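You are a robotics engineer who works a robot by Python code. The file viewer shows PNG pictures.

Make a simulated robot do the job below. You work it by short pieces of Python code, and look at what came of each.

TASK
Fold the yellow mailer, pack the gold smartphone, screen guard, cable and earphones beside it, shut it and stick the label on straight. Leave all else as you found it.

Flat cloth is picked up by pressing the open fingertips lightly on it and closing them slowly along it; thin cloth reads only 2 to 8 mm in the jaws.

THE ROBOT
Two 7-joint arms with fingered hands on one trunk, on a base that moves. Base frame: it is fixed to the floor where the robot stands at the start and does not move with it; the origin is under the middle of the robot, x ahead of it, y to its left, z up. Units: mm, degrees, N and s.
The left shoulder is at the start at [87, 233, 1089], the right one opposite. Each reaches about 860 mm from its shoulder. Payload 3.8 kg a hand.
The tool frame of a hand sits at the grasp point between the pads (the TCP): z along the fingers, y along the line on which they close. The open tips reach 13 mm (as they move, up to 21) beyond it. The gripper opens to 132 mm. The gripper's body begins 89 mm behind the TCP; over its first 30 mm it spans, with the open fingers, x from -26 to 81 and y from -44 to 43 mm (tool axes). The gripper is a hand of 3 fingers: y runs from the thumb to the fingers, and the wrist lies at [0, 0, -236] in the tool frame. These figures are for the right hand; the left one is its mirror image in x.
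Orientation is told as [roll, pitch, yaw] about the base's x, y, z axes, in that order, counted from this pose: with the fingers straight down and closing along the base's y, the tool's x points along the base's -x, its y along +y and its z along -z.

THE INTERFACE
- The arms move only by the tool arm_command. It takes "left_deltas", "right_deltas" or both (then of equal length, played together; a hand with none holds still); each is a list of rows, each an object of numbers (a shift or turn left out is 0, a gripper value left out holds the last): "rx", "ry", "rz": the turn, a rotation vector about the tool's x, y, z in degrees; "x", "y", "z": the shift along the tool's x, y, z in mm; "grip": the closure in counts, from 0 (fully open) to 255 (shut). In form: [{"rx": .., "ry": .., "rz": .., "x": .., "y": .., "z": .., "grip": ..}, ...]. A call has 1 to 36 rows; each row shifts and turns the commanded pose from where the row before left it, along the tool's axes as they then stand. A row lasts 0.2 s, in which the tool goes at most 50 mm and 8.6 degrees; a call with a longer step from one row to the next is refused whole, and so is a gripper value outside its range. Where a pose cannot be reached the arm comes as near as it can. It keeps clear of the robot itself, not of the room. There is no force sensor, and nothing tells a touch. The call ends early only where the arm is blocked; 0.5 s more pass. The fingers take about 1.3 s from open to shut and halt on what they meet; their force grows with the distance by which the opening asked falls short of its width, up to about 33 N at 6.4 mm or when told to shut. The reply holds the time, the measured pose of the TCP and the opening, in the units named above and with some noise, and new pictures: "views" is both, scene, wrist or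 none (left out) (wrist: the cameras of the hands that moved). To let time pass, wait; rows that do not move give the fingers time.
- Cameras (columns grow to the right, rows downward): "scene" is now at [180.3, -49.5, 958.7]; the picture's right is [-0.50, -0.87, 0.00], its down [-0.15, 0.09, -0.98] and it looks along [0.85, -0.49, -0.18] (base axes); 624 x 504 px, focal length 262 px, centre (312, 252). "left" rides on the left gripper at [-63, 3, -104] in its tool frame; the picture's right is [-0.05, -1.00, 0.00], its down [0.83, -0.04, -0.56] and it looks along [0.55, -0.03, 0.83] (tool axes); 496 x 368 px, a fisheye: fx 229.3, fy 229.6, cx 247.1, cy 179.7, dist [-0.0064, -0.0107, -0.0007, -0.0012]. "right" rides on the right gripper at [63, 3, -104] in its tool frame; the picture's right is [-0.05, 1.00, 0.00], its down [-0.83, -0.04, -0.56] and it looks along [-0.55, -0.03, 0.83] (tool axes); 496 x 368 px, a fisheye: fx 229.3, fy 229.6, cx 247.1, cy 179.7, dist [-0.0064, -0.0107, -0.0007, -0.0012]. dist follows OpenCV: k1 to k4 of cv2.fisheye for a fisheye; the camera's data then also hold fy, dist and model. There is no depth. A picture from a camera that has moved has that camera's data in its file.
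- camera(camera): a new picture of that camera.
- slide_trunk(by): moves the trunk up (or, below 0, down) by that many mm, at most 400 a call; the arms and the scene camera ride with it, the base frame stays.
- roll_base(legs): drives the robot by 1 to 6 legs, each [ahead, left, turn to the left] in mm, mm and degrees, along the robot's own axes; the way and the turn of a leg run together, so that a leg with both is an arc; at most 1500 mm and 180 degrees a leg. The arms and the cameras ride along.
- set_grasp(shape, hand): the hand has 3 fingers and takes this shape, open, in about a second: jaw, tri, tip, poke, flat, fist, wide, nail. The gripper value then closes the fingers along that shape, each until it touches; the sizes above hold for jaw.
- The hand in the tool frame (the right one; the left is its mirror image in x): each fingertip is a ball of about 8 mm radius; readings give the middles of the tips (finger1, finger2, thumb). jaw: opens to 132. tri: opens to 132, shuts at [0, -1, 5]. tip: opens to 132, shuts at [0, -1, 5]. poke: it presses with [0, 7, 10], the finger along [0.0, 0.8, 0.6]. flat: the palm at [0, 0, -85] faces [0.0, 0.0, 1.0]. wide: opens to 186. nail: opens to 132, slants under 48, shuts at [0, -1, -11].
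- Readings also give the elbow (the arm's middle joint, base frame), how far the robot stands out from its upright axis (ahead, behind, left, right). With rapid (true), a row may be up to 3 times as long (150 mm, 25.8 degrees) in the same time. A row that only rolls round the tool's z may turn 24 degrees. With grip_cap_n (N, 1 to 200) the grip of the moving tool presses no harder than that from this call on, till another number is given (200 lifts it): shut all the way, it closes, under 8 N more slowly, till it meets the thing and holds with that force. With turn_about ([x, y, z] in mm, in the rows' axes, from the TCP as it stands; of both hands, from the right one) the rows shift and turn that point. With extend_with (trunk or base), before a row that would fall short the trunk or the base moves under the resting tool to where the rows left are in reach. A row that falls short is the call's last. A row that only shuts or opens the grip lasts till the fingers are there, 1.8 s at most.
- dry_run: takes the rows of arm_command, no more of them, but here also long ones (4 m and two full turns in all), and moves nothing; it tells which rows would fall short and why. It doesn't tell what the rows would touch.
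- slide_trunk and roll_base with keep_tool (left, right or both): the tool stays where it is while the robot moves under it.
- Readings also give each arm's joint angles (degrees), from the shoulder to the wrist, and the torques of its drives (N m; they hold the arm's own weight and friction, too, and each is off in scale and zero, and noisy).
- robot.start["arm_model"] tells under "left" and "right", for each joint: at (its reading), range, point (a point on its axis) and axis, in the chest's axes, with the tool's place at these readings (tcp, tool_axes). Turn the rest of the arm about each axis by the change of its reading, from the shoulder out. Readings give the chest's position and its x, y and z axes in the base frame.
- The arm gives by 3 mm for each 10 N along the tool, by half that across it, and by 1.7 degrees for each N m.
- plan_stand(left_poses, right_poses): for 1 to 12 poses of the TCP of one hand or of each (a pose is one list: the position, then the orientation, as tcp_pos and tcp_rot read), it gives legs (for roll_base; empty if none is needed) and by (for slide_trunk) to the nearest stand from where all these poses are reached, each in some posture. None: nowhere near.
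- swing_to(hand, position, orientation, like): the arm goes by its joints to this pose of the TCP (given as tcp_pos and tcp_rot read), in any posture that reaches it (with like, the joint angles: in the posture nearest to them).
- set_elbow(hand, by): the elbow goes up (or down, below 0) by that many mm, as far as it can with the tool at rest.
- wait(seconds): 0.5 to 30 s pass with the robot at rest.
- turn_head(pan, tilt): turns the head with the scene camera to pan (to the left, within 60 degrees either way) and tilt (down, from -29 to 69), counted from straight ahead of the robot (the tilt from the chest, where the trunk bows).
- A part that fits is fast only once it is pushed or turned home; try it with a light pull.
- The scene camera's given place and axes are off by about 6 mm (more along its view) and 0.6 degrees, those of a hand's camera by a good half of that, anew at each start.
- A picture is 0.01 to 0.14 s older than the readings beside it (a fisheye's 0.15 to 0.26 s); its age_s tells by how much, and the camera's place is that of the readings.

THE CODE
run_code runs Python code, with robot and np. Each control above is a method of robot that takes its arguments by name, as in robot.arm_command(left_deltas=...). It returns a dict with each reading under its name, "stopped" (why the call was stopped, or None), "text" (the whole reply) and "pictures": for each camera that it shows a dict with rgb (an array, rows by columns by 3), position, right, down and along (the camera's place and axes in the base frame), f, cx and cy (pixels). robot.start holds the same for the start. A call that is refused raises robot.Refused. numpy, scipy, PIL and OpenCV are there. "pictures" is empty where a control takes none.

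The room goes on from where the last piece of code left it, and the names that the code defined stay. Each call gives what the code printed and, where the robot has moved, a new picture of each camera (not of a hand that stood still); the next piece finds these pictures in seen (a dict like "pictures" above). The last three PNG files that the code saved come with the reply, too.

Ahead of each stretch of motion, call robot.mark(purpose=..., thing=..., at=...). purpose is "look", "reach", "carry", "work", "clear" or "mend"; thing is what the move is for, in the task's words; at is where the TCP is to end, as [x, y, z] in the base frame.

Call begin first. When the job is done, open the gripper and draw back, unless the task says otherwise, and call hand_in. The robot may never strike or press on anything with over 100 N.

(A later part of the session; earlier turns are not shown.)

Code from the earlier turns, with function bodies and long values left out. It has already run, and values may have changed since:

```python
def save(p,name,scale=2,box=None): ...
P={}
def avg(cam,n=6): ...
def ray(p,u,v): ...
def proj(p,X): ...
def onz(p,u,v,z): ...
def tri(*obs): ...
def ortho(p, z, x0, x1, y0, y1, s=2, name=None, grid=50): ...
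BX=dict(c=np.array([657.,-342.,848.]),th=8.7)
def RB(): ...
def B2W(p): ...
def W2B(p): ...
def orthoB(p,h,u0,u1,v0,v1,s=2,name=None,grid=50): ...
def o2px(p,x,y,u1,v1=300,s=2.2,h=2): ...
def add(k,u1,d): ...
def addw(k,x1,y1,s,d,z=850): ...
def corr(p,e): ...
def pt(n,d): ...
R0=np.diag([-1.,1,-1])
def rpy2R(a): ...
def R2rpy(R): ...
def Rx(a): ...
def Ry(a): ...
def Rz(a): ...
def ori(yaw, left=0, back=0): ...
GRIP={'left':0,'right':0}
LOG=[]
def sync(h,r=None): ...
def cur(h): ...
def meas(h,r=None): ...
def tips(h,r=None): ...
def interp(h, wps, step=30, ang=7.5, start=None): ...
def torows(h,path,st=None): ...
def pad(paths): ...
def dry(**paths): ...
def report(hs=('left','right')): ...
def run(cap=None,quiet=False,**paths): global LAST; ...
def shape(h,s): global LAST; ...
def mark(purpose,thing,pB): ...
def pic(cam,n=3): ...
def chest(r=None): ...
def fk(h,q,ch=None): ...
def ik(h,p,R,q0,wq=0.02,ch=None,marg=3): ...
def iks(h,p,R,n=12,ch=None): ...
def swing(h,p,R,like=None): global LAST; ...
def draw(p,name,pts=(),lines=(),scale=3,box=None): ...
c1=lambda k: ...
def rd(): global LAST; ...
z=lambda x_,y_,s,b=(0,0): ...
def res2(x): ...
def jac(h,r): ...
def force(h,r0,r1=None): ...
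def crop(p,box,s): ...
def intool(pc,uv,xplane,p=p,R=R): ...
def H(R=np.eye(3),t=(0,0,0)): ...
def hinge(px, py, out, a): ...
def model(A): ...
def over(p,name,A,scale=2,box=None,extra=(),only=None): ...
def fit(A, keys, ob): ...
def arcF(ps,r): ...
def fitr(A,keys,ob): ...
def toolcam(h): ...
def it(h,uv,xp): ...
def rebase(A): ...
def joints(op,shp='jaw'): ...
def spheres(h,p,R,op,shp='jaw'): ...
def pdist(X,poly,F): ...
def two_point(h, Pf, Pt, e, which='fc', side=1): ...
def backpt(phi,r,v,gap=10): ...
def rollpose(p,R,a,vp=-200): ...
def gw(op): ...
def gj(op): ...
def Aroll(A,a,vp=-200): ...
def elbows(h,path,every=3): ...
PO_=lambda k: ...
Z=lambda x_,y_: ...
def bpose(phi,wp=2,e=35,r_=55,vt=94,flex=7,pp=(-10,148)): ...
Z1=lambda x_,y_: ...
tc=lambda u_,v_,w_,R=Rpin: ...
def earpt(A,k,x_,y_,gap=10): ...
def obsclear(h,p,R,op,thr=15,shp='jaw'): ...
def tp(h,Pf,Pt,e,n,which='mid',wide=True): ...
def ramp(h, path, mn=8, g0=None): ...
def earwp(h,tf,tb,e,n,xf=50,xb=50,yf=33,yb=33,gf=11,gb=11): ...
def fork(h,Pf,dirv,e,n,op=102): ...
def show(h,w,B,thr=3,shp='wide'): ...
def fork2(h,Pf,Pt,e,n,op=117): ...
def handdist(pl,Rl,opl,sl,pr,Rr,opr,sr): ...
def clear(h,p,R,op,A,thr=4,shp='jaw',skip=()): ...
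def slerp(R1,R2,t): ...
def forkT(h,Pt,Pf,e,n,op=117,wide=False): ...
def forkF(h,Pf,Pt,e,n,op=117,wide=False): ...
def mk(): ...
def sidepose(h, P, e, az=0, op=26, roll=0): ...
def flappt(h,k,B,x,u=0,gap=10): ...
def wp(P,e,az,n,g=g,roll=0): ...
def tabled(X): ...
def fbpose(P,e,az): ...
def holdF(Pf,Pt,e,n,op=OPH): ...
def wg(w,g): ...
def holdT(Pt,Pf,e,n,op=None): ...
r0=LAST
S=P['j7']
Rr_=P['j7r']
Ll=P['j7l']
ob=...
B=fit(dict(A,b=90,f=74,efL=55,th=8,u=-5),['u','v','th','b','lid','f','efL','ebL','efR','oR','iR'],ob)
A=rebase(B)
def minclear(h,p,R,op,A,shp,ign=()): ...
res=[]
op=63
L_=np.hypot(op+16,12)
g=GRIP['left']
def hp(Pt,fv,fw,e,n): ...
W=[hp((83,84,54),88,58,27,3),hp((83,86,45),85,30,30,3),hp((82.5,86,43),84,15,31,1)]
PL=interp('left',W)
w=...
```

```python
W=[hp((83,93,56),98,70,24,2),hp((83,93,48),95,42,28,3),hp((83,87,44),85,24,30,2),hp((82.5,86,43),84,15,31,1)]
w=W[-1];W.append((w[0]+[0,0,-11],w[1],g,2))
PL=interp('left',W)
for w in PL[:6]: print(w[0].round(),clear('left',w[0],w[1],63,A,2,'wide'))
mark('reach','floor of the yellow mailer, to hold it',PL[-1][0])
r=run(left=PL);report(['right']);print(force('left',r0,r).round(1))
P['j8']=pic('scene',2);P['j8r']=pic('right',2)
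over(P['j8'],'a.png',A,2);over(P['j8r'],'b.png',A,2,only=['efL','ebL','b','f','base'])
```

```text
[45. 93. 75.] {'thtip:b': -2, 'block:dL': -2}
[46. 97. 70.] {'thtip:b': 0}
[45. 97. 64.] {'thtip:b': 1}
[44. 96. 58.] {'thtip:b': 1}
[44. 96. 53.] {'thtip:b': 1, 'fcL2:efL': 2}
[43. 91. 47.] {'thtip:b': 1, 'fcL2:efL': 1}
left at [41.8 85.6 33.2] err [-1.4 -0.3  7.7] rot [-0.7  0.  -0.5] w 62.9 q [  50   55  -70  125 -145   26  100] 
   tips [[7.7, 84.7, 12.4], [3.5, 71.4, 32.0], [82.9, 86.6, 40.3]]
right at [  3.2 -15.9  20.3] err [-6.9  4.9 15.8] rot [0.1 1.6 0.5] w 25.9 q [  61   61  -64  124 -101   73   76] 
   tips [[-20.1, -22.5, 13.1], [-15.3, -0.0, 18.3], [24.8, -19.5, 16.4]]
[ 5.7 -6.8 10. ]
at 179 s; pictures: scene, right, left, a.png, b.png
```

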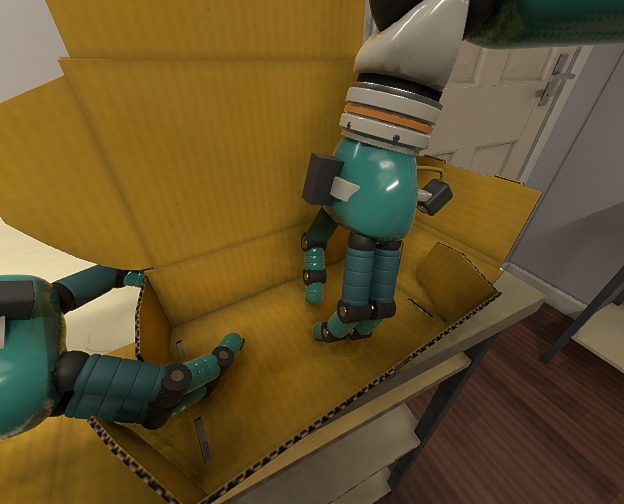

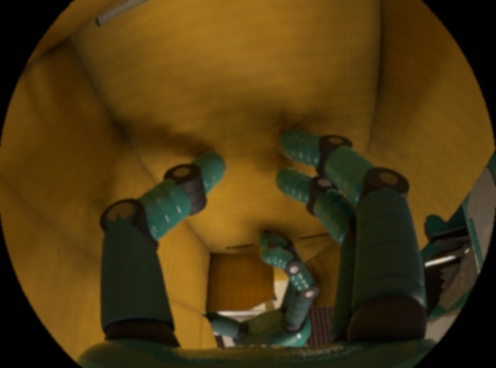

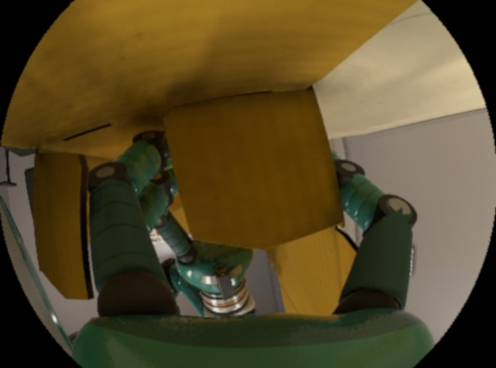

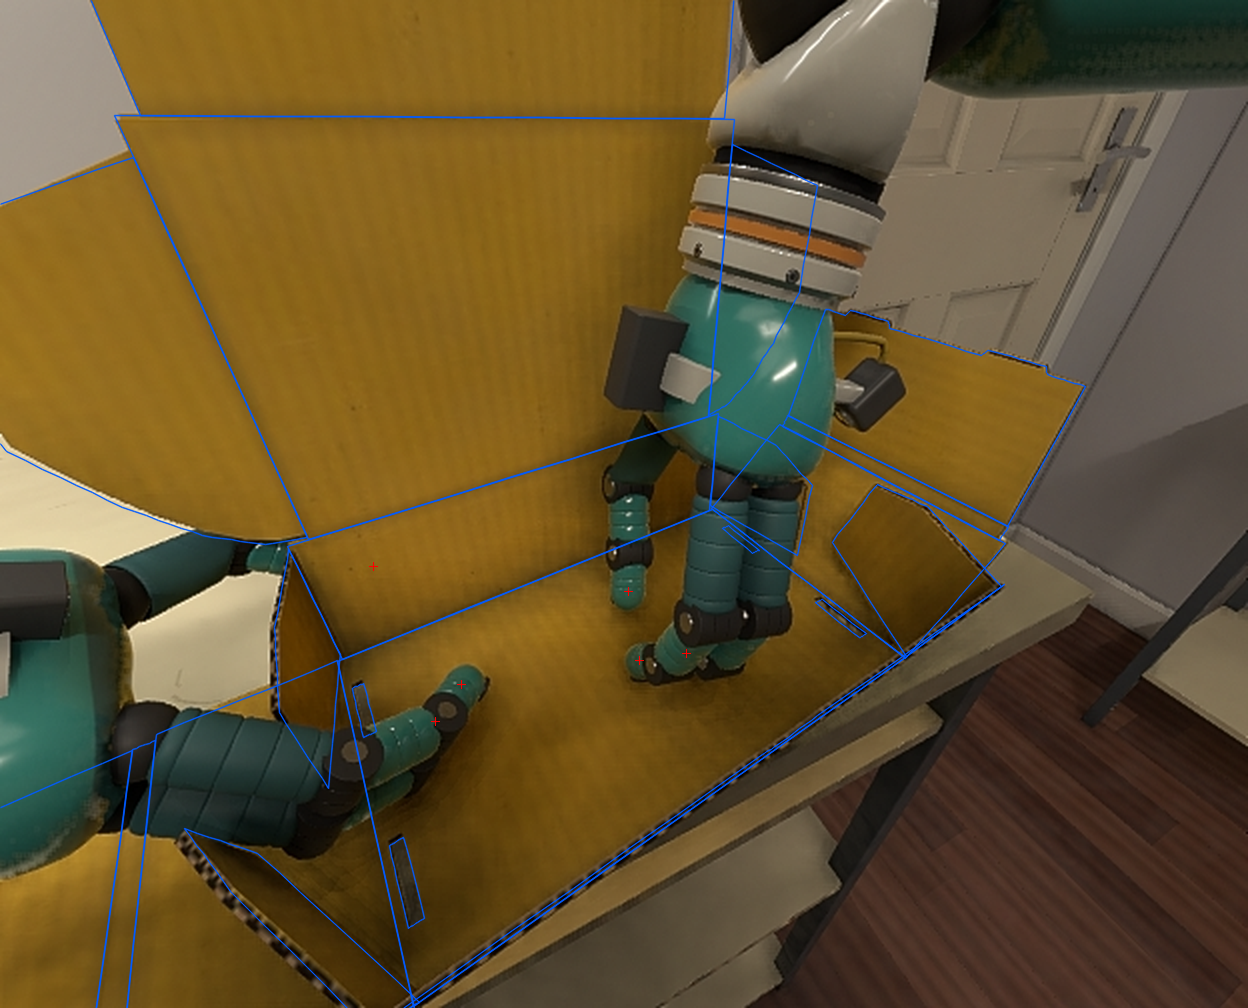

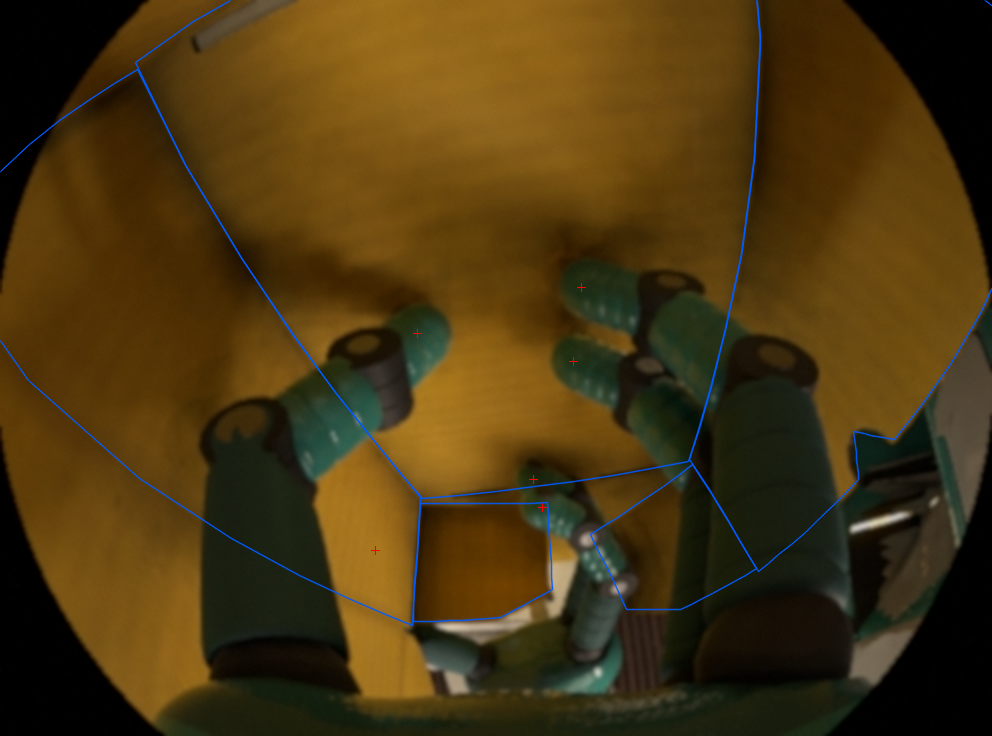

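```python
OPR=34
def rollp(h,T,lam,psi=0,back=0,op=OPR):
    # thumb tip at T; lam: lean outward; psi: twist; fingers inside
    s=1 if h=='left' else -1
    R=Rz(-s*psi)@Rx(-s*lam)@Ry(-back)@Rz(0 if h=='right' else 180)@R0
    return np.array(T,float)-R@[0,-(op/2+8),4.5],R
g=gj(OPR)
def rw(T,lam,psi,n,back=8): p,R=rollp('right',T,lam,psi,back);return (p,R,g,n)
U=16
seq=[(rw((U,-222,62),55,0,3),(44,22,15)),(rw((U,-188,58),55,0,2),(57,26,17)),(rw((U,-157,62),55,0,2),(73,28,20)),(rw((U,-128.5,62),53,0,2),(88,32,22)),
(rw((U,-128,62),28,0,4),(88,58,35)),(rw((U,-128,60),3,0,4),(88,80,50)),(rw((U,-128,50),-12,0,3),(88,88,64)),(rw((U,-127,46),-12,20,3),(89,90,74)),(rw((U,-126.5,44),-12,42,3),(90,90,88))]
for w,(o,s,i) in seq:
    print(o,s,i,end=' ');show('right',w,dict(A,oR=o,sR=s,iR=i,efR=max(78,o),ebR=max(82,o)),4,'jaw')
pr,Rr=cur('right')
W0=[(np.array([6,-22,60.]),Rr,None,2),(np.array([6,-70,150.]),slerp(Rr,seq[0][0][1],.3),g,3),(np.array([10,-175,165.]),slerp(Rr,seq[0][0][1],.65),g,4),(np.array([14,-222,120.]),slerp(Rr,seq[0][0][1],.9),g,3)]
PR0=interp('right',W0+[seq[0][0]])
for w in PR0: print(w[0].round(),clear('right',w[0],w[1],34,A,8,'jaw'))
PR1=interp('right',[s[0] for s in seq[1:]],start=PR0[-1])
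dry(right=PR0+PR1);elbows('right',PR0+PR1,3)
```

```text
44 22 15 TCP [  15. -211.   85.] fc [   4. -192.  102.] fb [  28. -194.  104.] th [  16. -222.   62.] op 34 {} {}
57 26 17 TCP [  15. -177.   81.] fc [   4. -158.   98.] fb [  28. -160.  100.] th [  16. -188.   58.] op 34 {'fctip:iR': -2, 'fcL0:iR': 1, 'fbtip:iR': 1, 'fbL0:iR': 4} {}
73 28 20 TCP [  15. -146.   85.] fc [   4. -127.  102.] fb [  28. -129.  104.] th [  16. -157.   62.] op 34 {'fctip:iR': -4, 'fcL0:iR': 1, 'fbtip:iR': -1} {}
88 32 22 TCP [  15. -117.   85.] fc [  4. -97. 101.] fb [ 28. -99. 103.] th [  16. -128.   62.] op 34 {'thtip:ebR': 3, 'thtip:oR': 1, 'fctip:iR': -4, 'fcL0:iR': 3, 'fbtip:iR': 0} {}
88 58 35 TCP [  15. -108.   78.] fc [  4. -83.  84.] fb [ 28. -84.  87.] th [  16. -128.   62.] op 34 {'thtip:ebR': 3, 'thtip:oR': 0, 'fctip:iR': -2, 'fbtip:iR': 0} {}
88 80 50 TCP [  15. -103.   66.] fc [  4. -78.  61.] fb [ 28. -78.  64.] th [  16. -128.   60.] op 34 {'thtip:ebR': 3, 'thtip:oR': 0, 'fctip:iR': 0, 'fbtip:iR': 2} {}
88 88 64 TCP [  15. -103.   49.] fc [  4. -80.  38.] fb [ 28. -79.  41.] th [  16. -128.   50.] op 34 {'thtip:ebR': 3, 'thtip:oR': 1, 'thL0:oR': 3, 'fctip:iR': -1, 'fbtip:iR': 1} {}
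89 90 74 TCP [   7. -103.   45.] fc [-12. -85.  34.] fb [ 10. -77.  37.] th [  16. -127.   46.] op 34 {'thtip:ebR': 3, 'thtip:oR': 1, 'thL0:oR': 3, 'fctip:iR': 1} {}
90 90 88 TCP [  -1. -108.   43.] fc [-25. -98.  32.] fb [ -8. -82.  35.] th [  16. -127.   44.] op 34 {'thtip:ebR': 3, 'thtip:oR': 1, 'thL0:oR': 3, 'fctip:iR': -2, 'fcL0:iR': 1} {}
[  8. -21.  32.] {'thL2:lid': 7}
[  6. -22.  60.] {}
[  6. -34.  82.] {}
[  6. -46. 105.] {}
[  6. -58. 128.] {}
[  6. -70. 150.] {}
[  7. -96. 154.] {}
[   8. -122.  158.] {}
[   9. -149.  161.] {}
[  10. -175.  165.] {}
[  11. -191.  150.] {}
[  13. -206.  135.] {}
[  14. -222.  120.] {}
[  14. -218.  108.] {}
[  15. -215.   97.] {'fctip:iR': 6, 'fcL0:iR': 6, 'fbtip:iR': 7, 'fbL0:iR': 8}
[  15. -211.   85.] {'fctip:iR': 4, 'fcL0:iR': 5, 'fcL1:iR': 6, 'fbtip:iR': 7, 'fbL0:iR': 7}
every row is in reach
right fingertips at the last pose, as now bent (base frame): [[559.0, -519.0, 882.0], [572.0, -499.0, 885.0], [601.0, -532.0, 894.0]]
0 [  62   62  -62  126 -101   73   76] 0.0 elbow [-143. -348.  277.] wrist [ -3. -84. 260.]
3 [ 64  71 -54 125 -82  74  78] 0.0 elbow [-170. -372.  319.] wrist [   7. -131.  325.]
6 [ 59  83 -47 118 -62  72  78] 0.0 elbow [-224. -397.  349.] wrist [  17. -219.  356.]
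9 [ 49  92 -45 106 -44  72  73] 0.0 elbow [-276. -409.  369.] wrist [  12. -335.  339.]
12 [ 39  93 -48  95 -32  69  72] 0.0 elbow [-292. -412.  353.] wrist [  -7. -407.  265.]
15 [ 35  90 -49  96 -29  63  74] 0.0 elbow [-293. -413.  335.] wrist [ -18. -403.  219.]
18 [ 37  89 -50 104 -32  55  80] 0.0 elbow [-288. -412.  331.] wrist [ -18. -354.  217.]
21 [ 41  88 -53 112 -39  48  90] 0.0 elbow [-277. -410.  330.] wrist [ -18. -304.  225.]
24 [ 54  88 -60 122 -68  48 120] 0.0 elbow [-255. -406.  353.] wrist [ -18. -242.  273.]
27 [ 64  81 -64 128 -92  63 145] 0.0 elbow [-210. -391.  349.] wrist [ -17. -168.  297.]
30 [  72   70  -70  130 -105   82  160] 0.0 elbow [-149. -360.  336.] wrist [-17. -95. 294.]
33 [  75   63  -76  131 -112   90  160] 0.0 elbow [-120. -338.  327.] wrist [-26. -58. 277.]
36 [  74   68  -78  136 -116   83  141] 0.0 elbow [-141. -354.  335.] wrist [-48. -77. 273.]
38 [  74   73  -79  138 -117   78  126] 0.0 elbow [-159. -366.  344.] wrist [-58. -94. 272.]
at 179 s; pictures: scene
```

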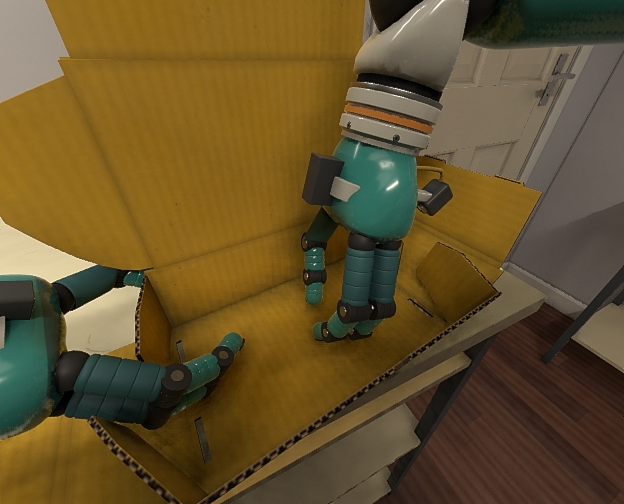

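```python
U=10
def rw(T,lam,psi,n,back=4): p,R=rollp('right',T,lam,psi,back);return (p,R,g,n)
w0=rw((U,-222,62),55,4,3)
W0=[(np.array([4,-20,60.]),Rr,None,2),(np.array([4,-70,150.]),slerp(Rr,w0[1],.3),g,3),(np.array([8,-175,165.]),slerp(Rr,w0[1],.65),g,4),(np.array([10,-222,120.]),slerp(Rr,w0[1],.9),g,3)]
PR0=interp('right',W0+[w0])
pl,Rl=cur('left')
mark('reach','right side wall of the yellow mailer',PR0[-1][0])
r=run(right=PR0,left=interp('left',[(pl+[0,0,-5],Rl,None,1)]))
print(force('left',r0,r).round(1))
P['k1']=pic('scene',2);P['k1r']=pic('right',2)
over(P['k1'],'a.png',A,2);over(P['k1r'],'b.png',A,2,only=['efR','ebR','oR','sR','iR'])
```

```text
right at [   8.1 -209.8   86.1] err [-0.9  1.6  1. ] rot [-0.4 -0.   0.4] w 34.4 q [ 40  88 -51  92 -32  72  75] 
   tips [[-5.5, -190.9, 103.4], [18.9, -190.5, 104.3], [9.2, -221.3, 62.5]]
left at [44.2 86.8 32.4] err [ 0.9  1.  11.9] rot [-0.9  1.1 -1. ] w 62.8 q [  51   55  -71  125 -143   25  100] 
   tips [[9.4, 84.9, 11.5], [5.8, 73.0, 31.9], [85.4, 87.5, 38.8]]
[ 5.8 -5.9 18.3]
at 183 s; pictures: scene, right, a.png, b.png
```

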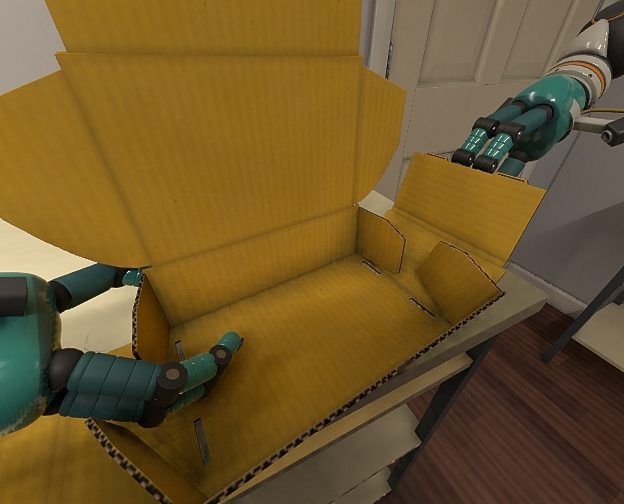

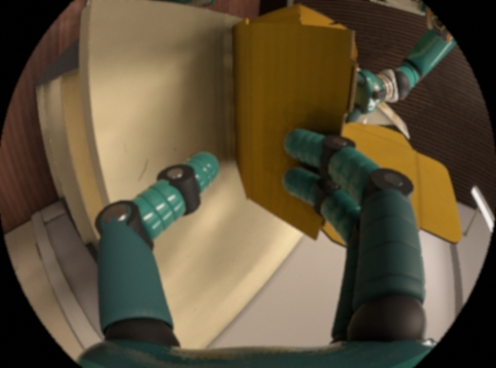

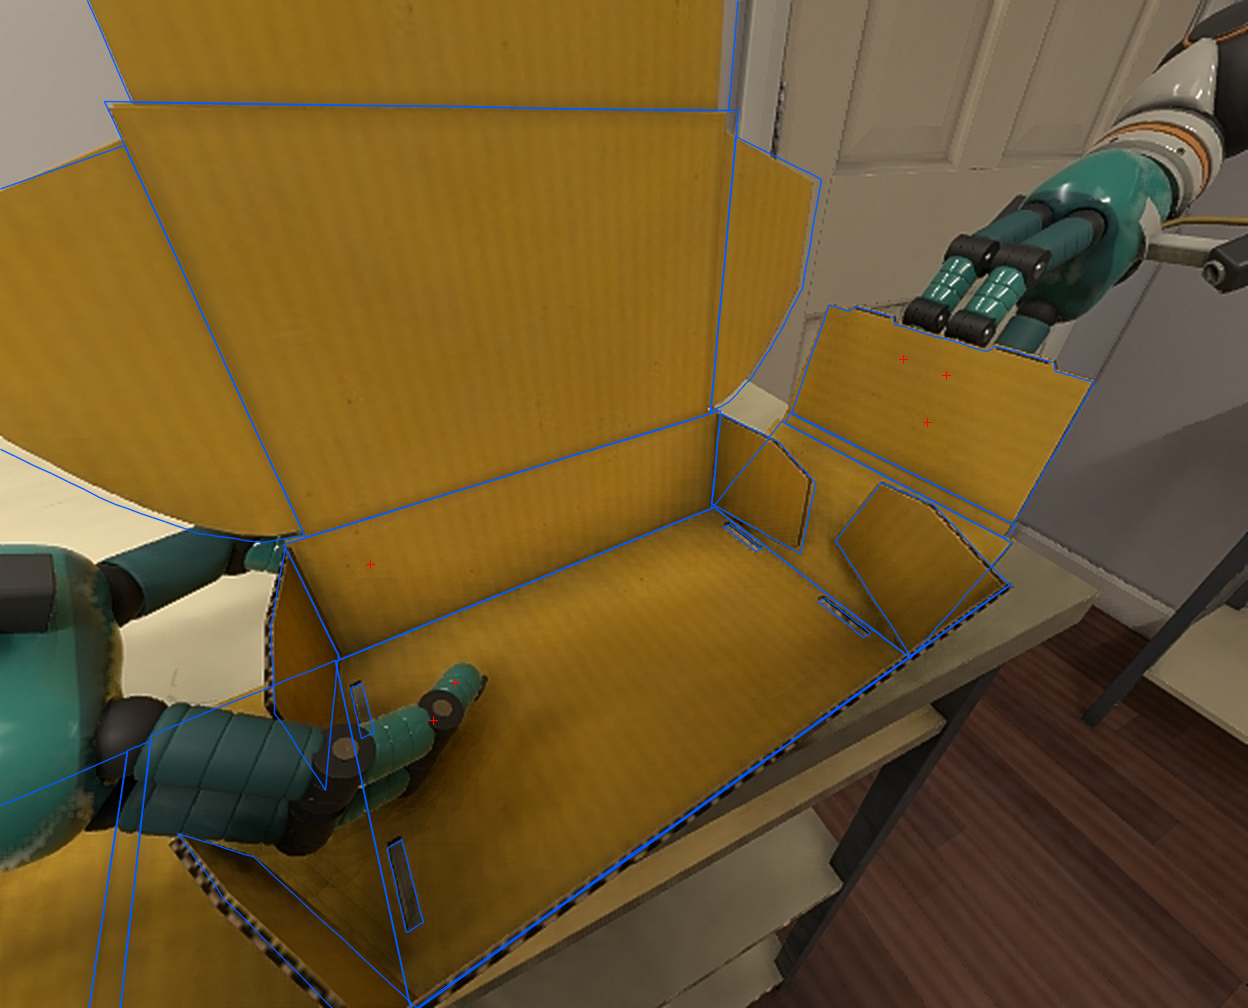

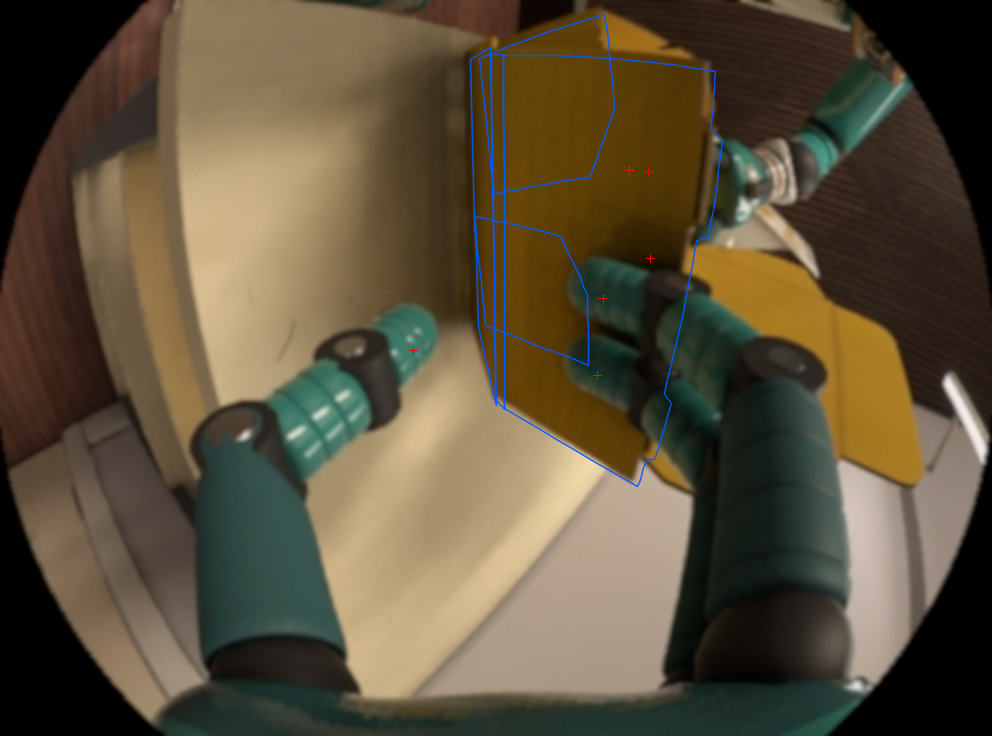

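```python
W=[rw((U,-188,58),55,4,2),rw((U,-157,62),55,4,2),rw((U,-130,62),53,4,3)]
PR=interp('right',W)
mark('work','right side wall of the yellow mailer',PR[-1][0])
r=run(right=PR);report(['left'])
P['k2']=pic('scene',2);P['k2r']=pic('right',2)
B=dict(A,oR=87,sR=32,iR=22,efR=88,ebR=88)
over(P['k2'],'a.png',B,4,(300,130,540,370));over(P['k2r'],'b.png',B,2,only=['efR','ebR','oR','sR','iR'])
```

```text
right at [   9.1 -116.6   86. ] err [0.2 2.  1.3] rot [ 0.1 -0.2  0.5] w 34.4 q [ 44  85 -53 108 -40  58  89] 
   tips [[-4.3, -98.6, 101.3], [19.8, -96.8, 103.8], [10.4, -128.8, 62.7]]
left at [45.1 85.7 32.6] err [ 1.9 -0.2 12.1] rot [-1.   1.  -0.7] w 63.6 q [  51   55  -71  125 -143   25  100] 
   tips [[9.2, 83.6, 11.5], [6.8, 71.6, 32.1], [85.4, 86.2, 38.0]]
at 185 s; pictures: scene, right, a.png, b.png
```

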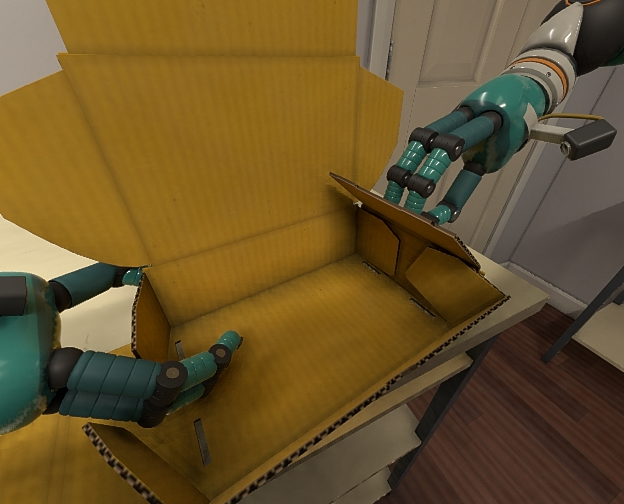

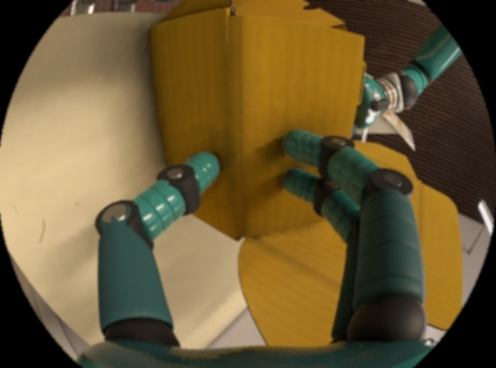

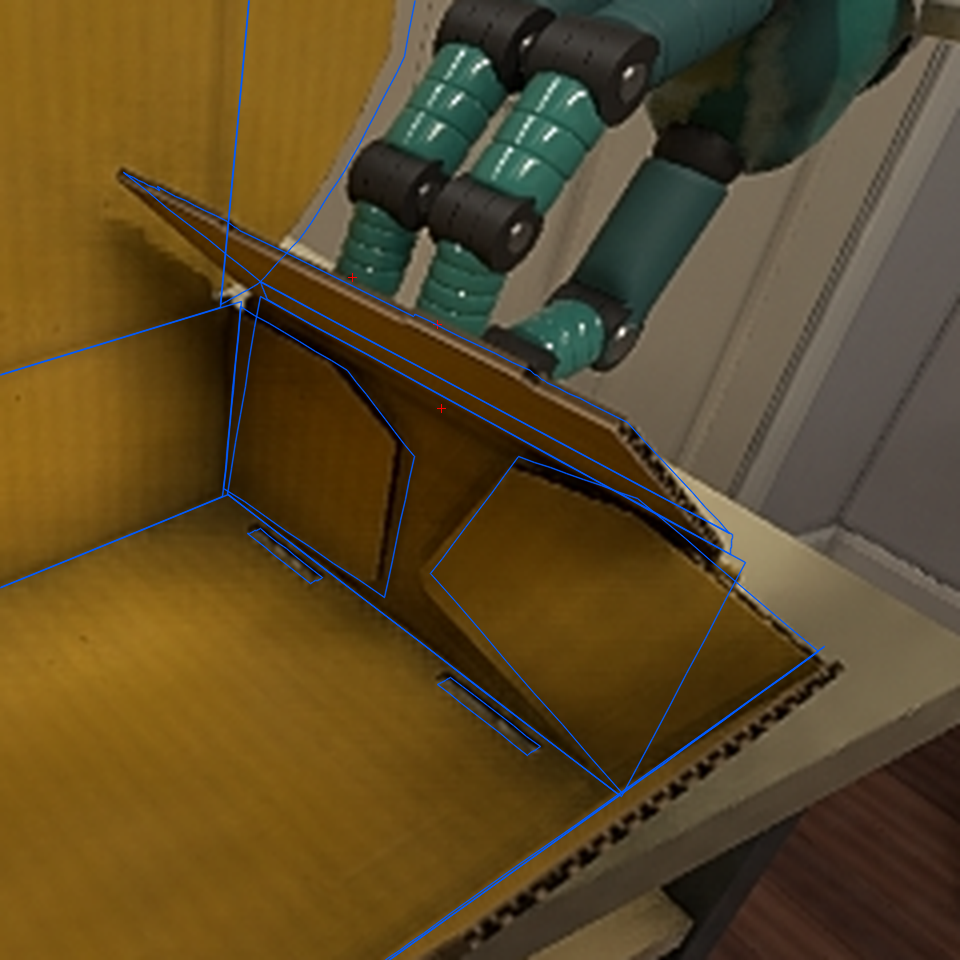

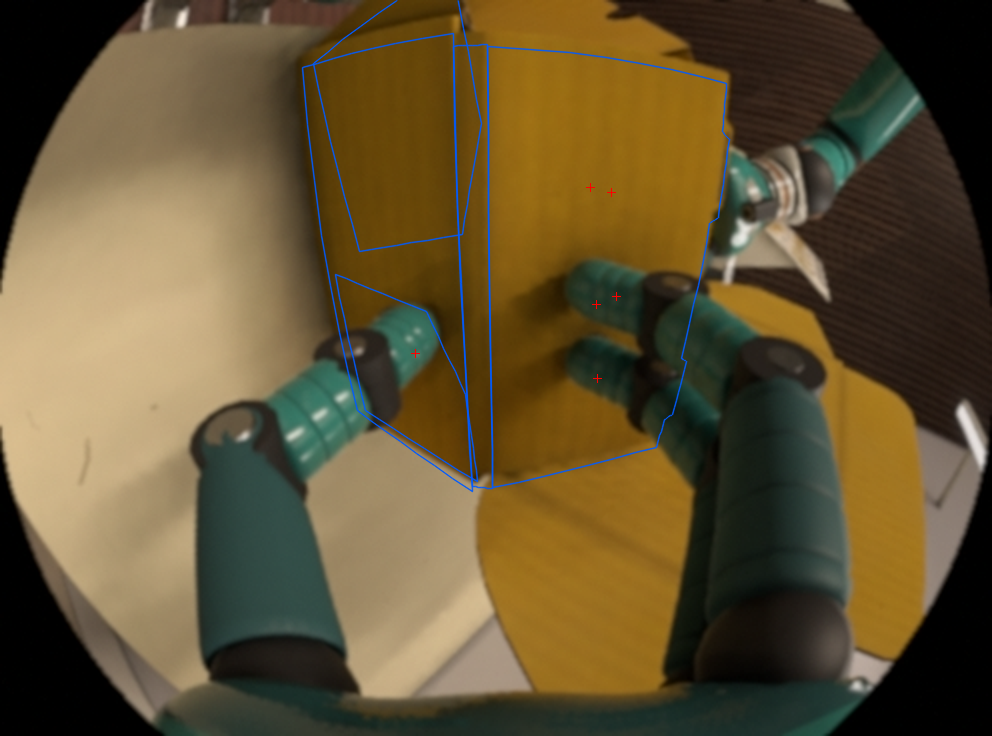

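```python
W=[rw((U,-131,63),27,4,4)]
PR=interp('right',W)
mark('work','right inner wall of the yellow mailer',PR[-1][0])
r=run(right=PR);report(['left'])
P['k3']=pic('scene',2);P['k3r']=pic('right',2)
B=dict(A,oR=87,sR=58,iR=35,efR=88,ebR=88,f=66)
over(P['k3'],'a.png',B,4,(300,130,540,370));over(P['k3r'],'b.png',B,2,only=['efR','ebR','oR','sR','iR'])
```

```text
right at [   8.9 -109.5   84.4] err [0.6 1.3 6.1] rot [0.3 0.2 0.4] w 34.8 q [ 60  85 -60 122 -72  60 123] 
   tips [[-4.4, -87.8, 90.8], [19.3, -84.0, 92.1], [10.8, -130.6, 68.7]]
left at [44.7 85.8 32.6] err [ 1.5 -0.1 12.1] rot [-0.9  1.2 -0.8] w 63.4 q [  51   56  -71  125 -143   25  100] 
   tips [[9.0, 84.5, 11.6], [6.3, 71.8, 32.2], [85.7, 86.7, 38.7]]
at 186 s; pictures: scene, right, a.png, b.png
```

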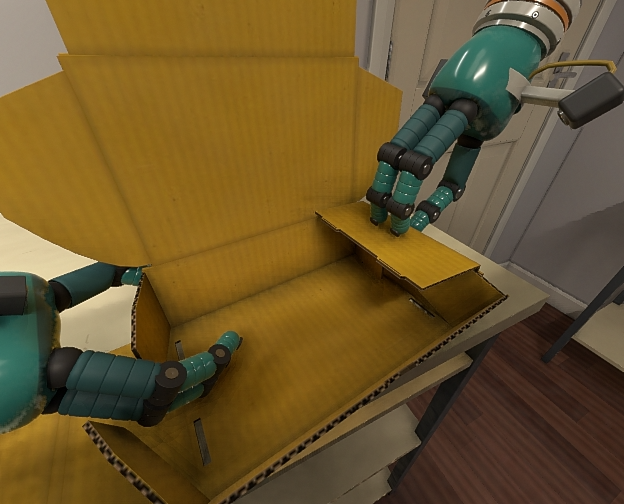

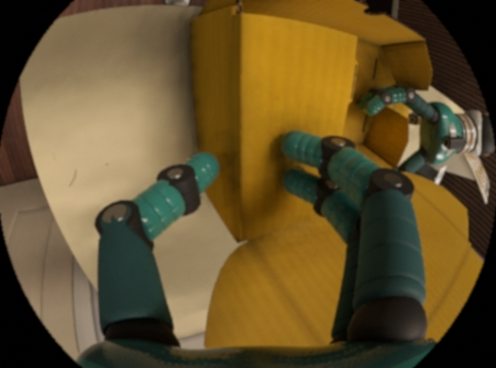

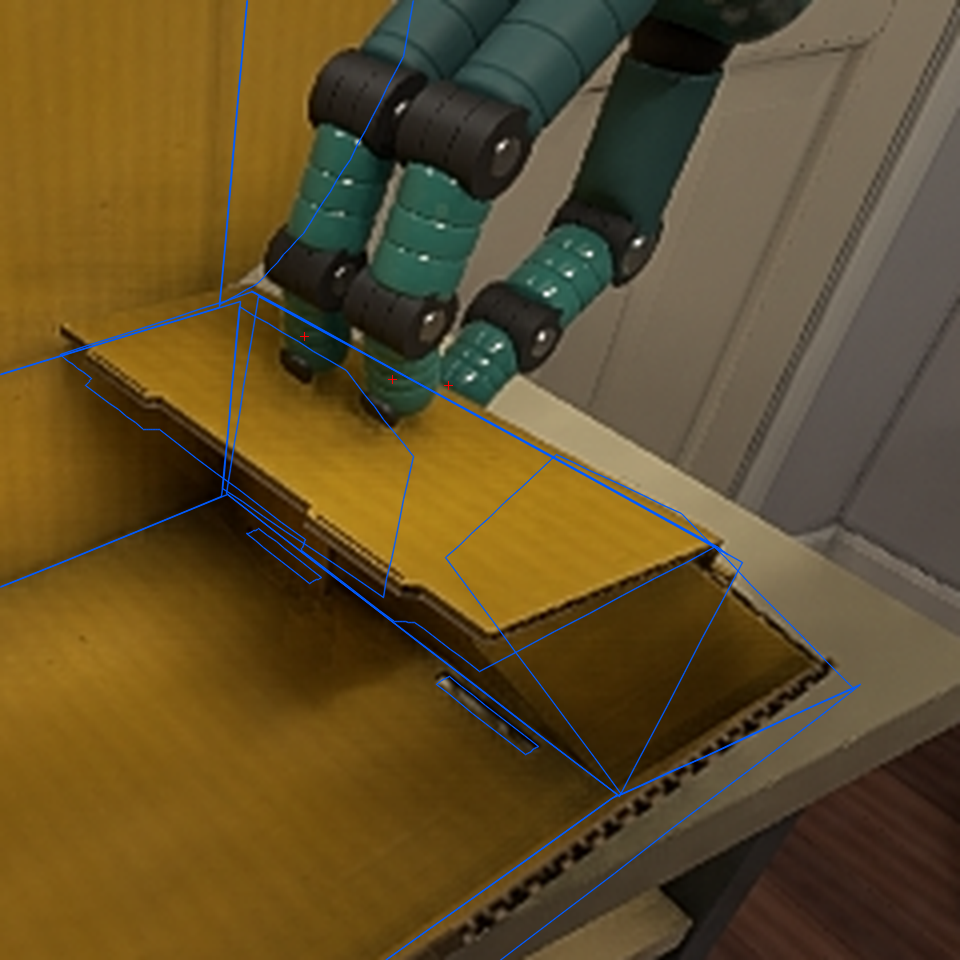

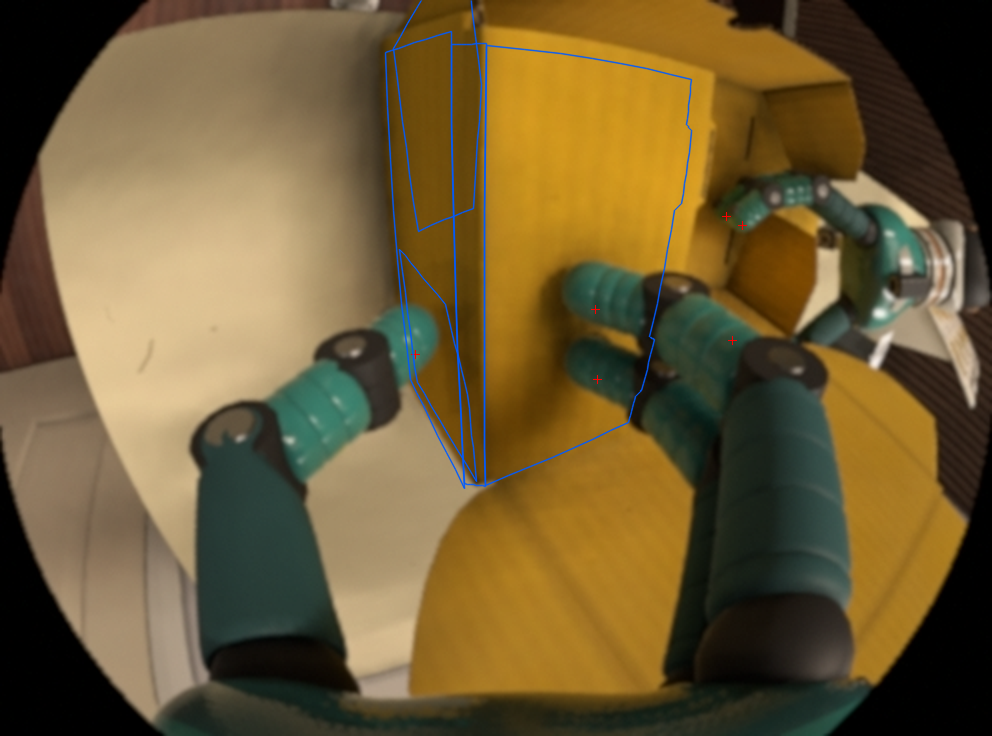

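```python
S=pic('scene',4);Rr_=pic('right',4);Ll=pic('left',4);P['k3']=S;P['k3r']=Rr_;P['k3l']=Ll
o_=np.array([300,130.])
ob=[(S,'iR',(66.7,-66.4),o_+np.array([492,635])/4),(S,'iR',(66.7,66.4),o_+np.array([62,328])/4),(S,'iR',(0,-68.5),o_+np.array([720,543])/4),(S,'f',(69.7,113.3),o_+np.array([830,662])/4),
(Rr_,'iR',(66.7,-66.4),np.array([713,73])/2),(Rr_,'iR',(0,-68.5),np.array([484,28])/2)]
B=fit(dict(A,oR=88,sR=50,iR=35,efR=92,ebR=88,f=71),['oR','sR','iR','f'],ob)
over(S,'a.png',B,10,(420,240,520,330),only=['efR','f','oR','sR','iR']);save(S,'b.png',10,(420,240,520,330));save(Ll,'c.png',4,(0,0,250,200))
```

```text
{'oR': 87.0, 'sR': 52.8, 'iR': 34.0, 'f': 70.6} res [ 0.  -0.3 -0.2 -0.9 -1.  -0.4  1.1 -1.2 -2.   4.5  0.2  8.4]
at 186 s; pictures: a.png, b.png, c.png
```

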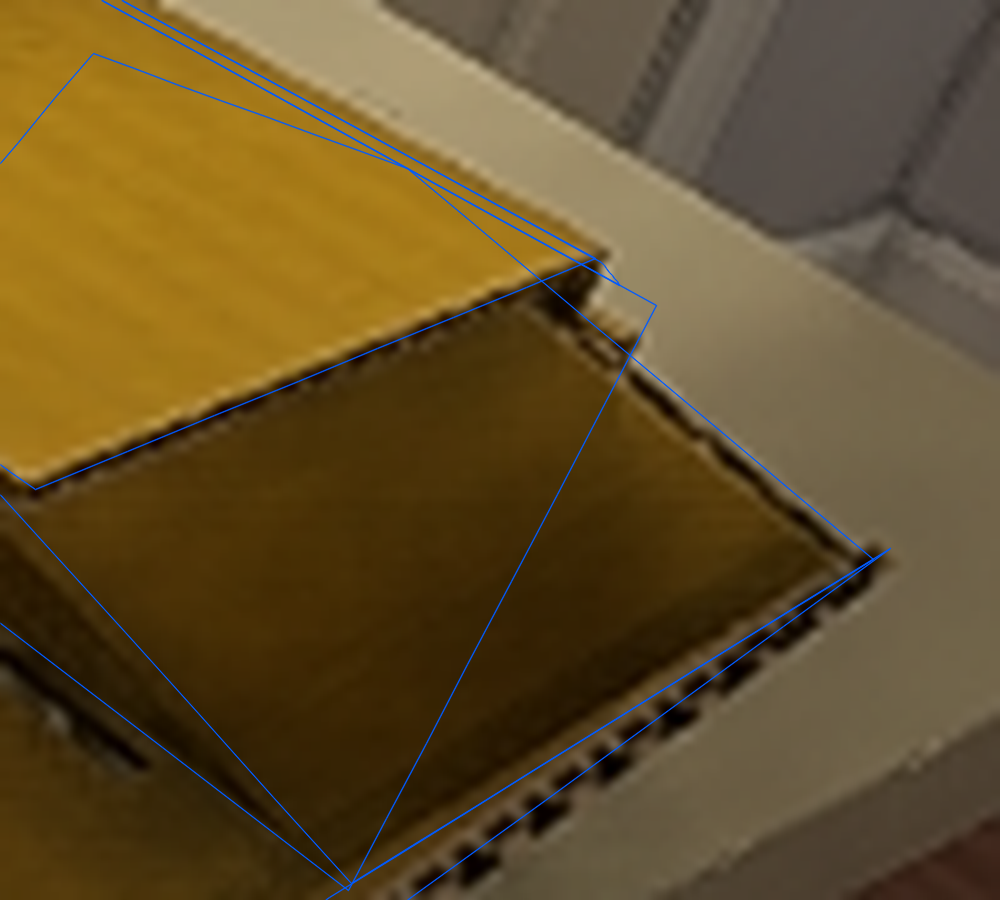

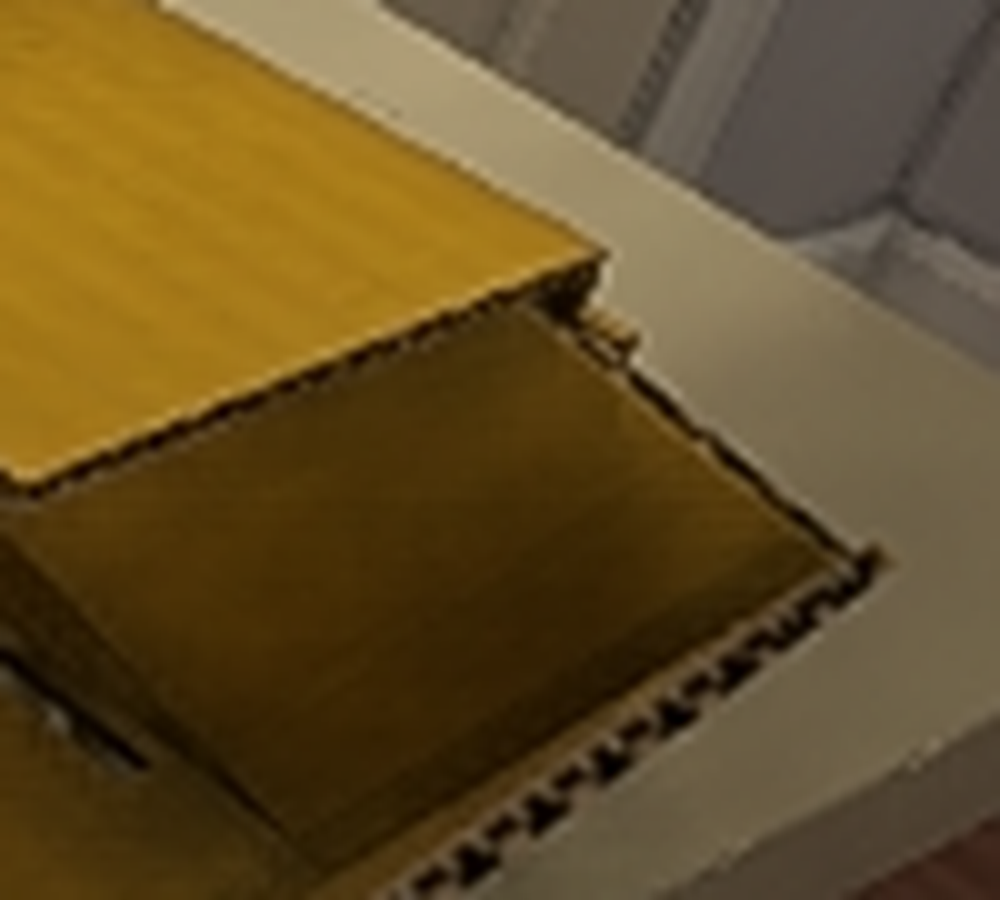

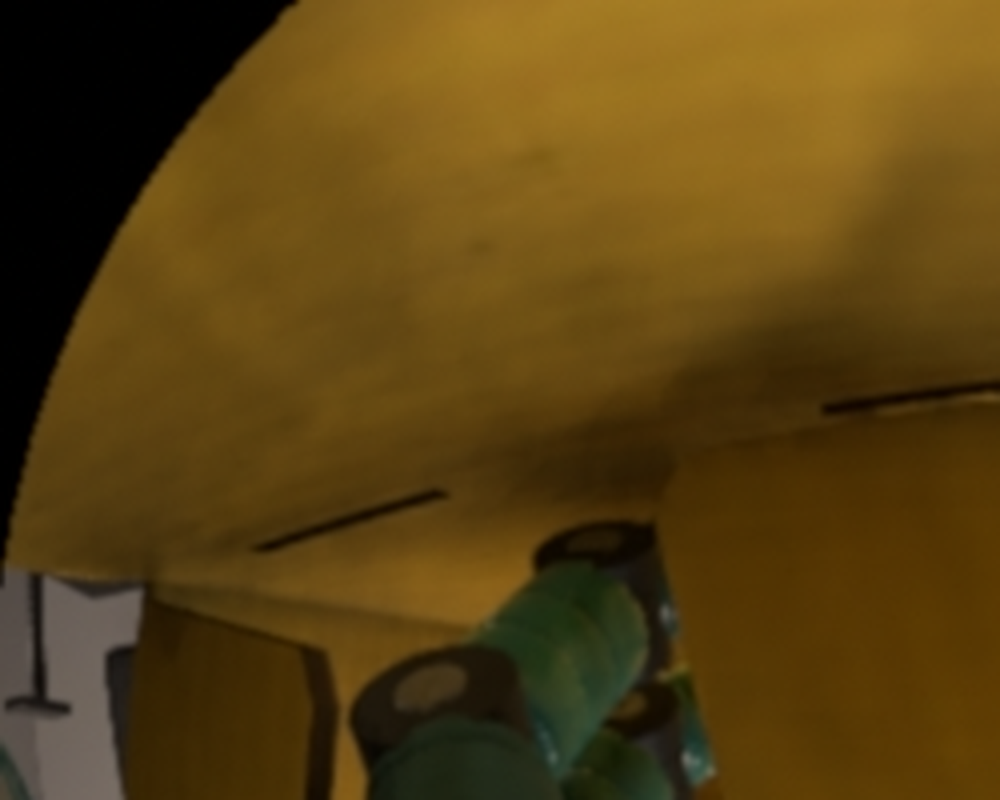

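```python
rr0=LOG[-3]
W=[rw((U,-130,57),6,4,5)]
PR=interp('right',W)
r=run(right=PR);report(['left']);print(force('right',rr0,r).round(1))
S=pic('scene',3);Rr_=pic('right',3);P['k4']=S;P['k4r']=Rr_
B=dict(A,oR=87,sR=60,iR=68,efR=90,ebR=88,f=71)
over(S,'a.png',B,4,(300,130,540,370),only=['f','oR','sR','iR']);over(Rr_,'b.png',B,2,only=['oR','sR','iR'])
```

```text
STOPPED stopped in row 5 (right hand): the arm was blocked; the commanded pose is now the measured one
right at [  11.4 -104.6   91.9] err [0. 0. 0.] rot [0. 0. 0.] w 32.7 q [ 72  78 -65 128 -88  73 143] 
   tips [[-2.9, -74.3, 88.3], [21.4, -76.3, 91.9], [13.8, -129.3, 83.1]]
left at [49.8 85.2 38.7] err [ 6.6 -0.7 18.2] rot [-1.3  0.9 -0.7] w 70.1 q [  51   56  -70  125 -142   25   99] 
   tips [[-1.6, 80.8, 13.7], [11.5, 71.1, 38.2], [88.8, 85.6, 44.8]]
[-4.2 -8.  13.6]
at 188 s; pictures: scene, right, left, a.png, b.png
```

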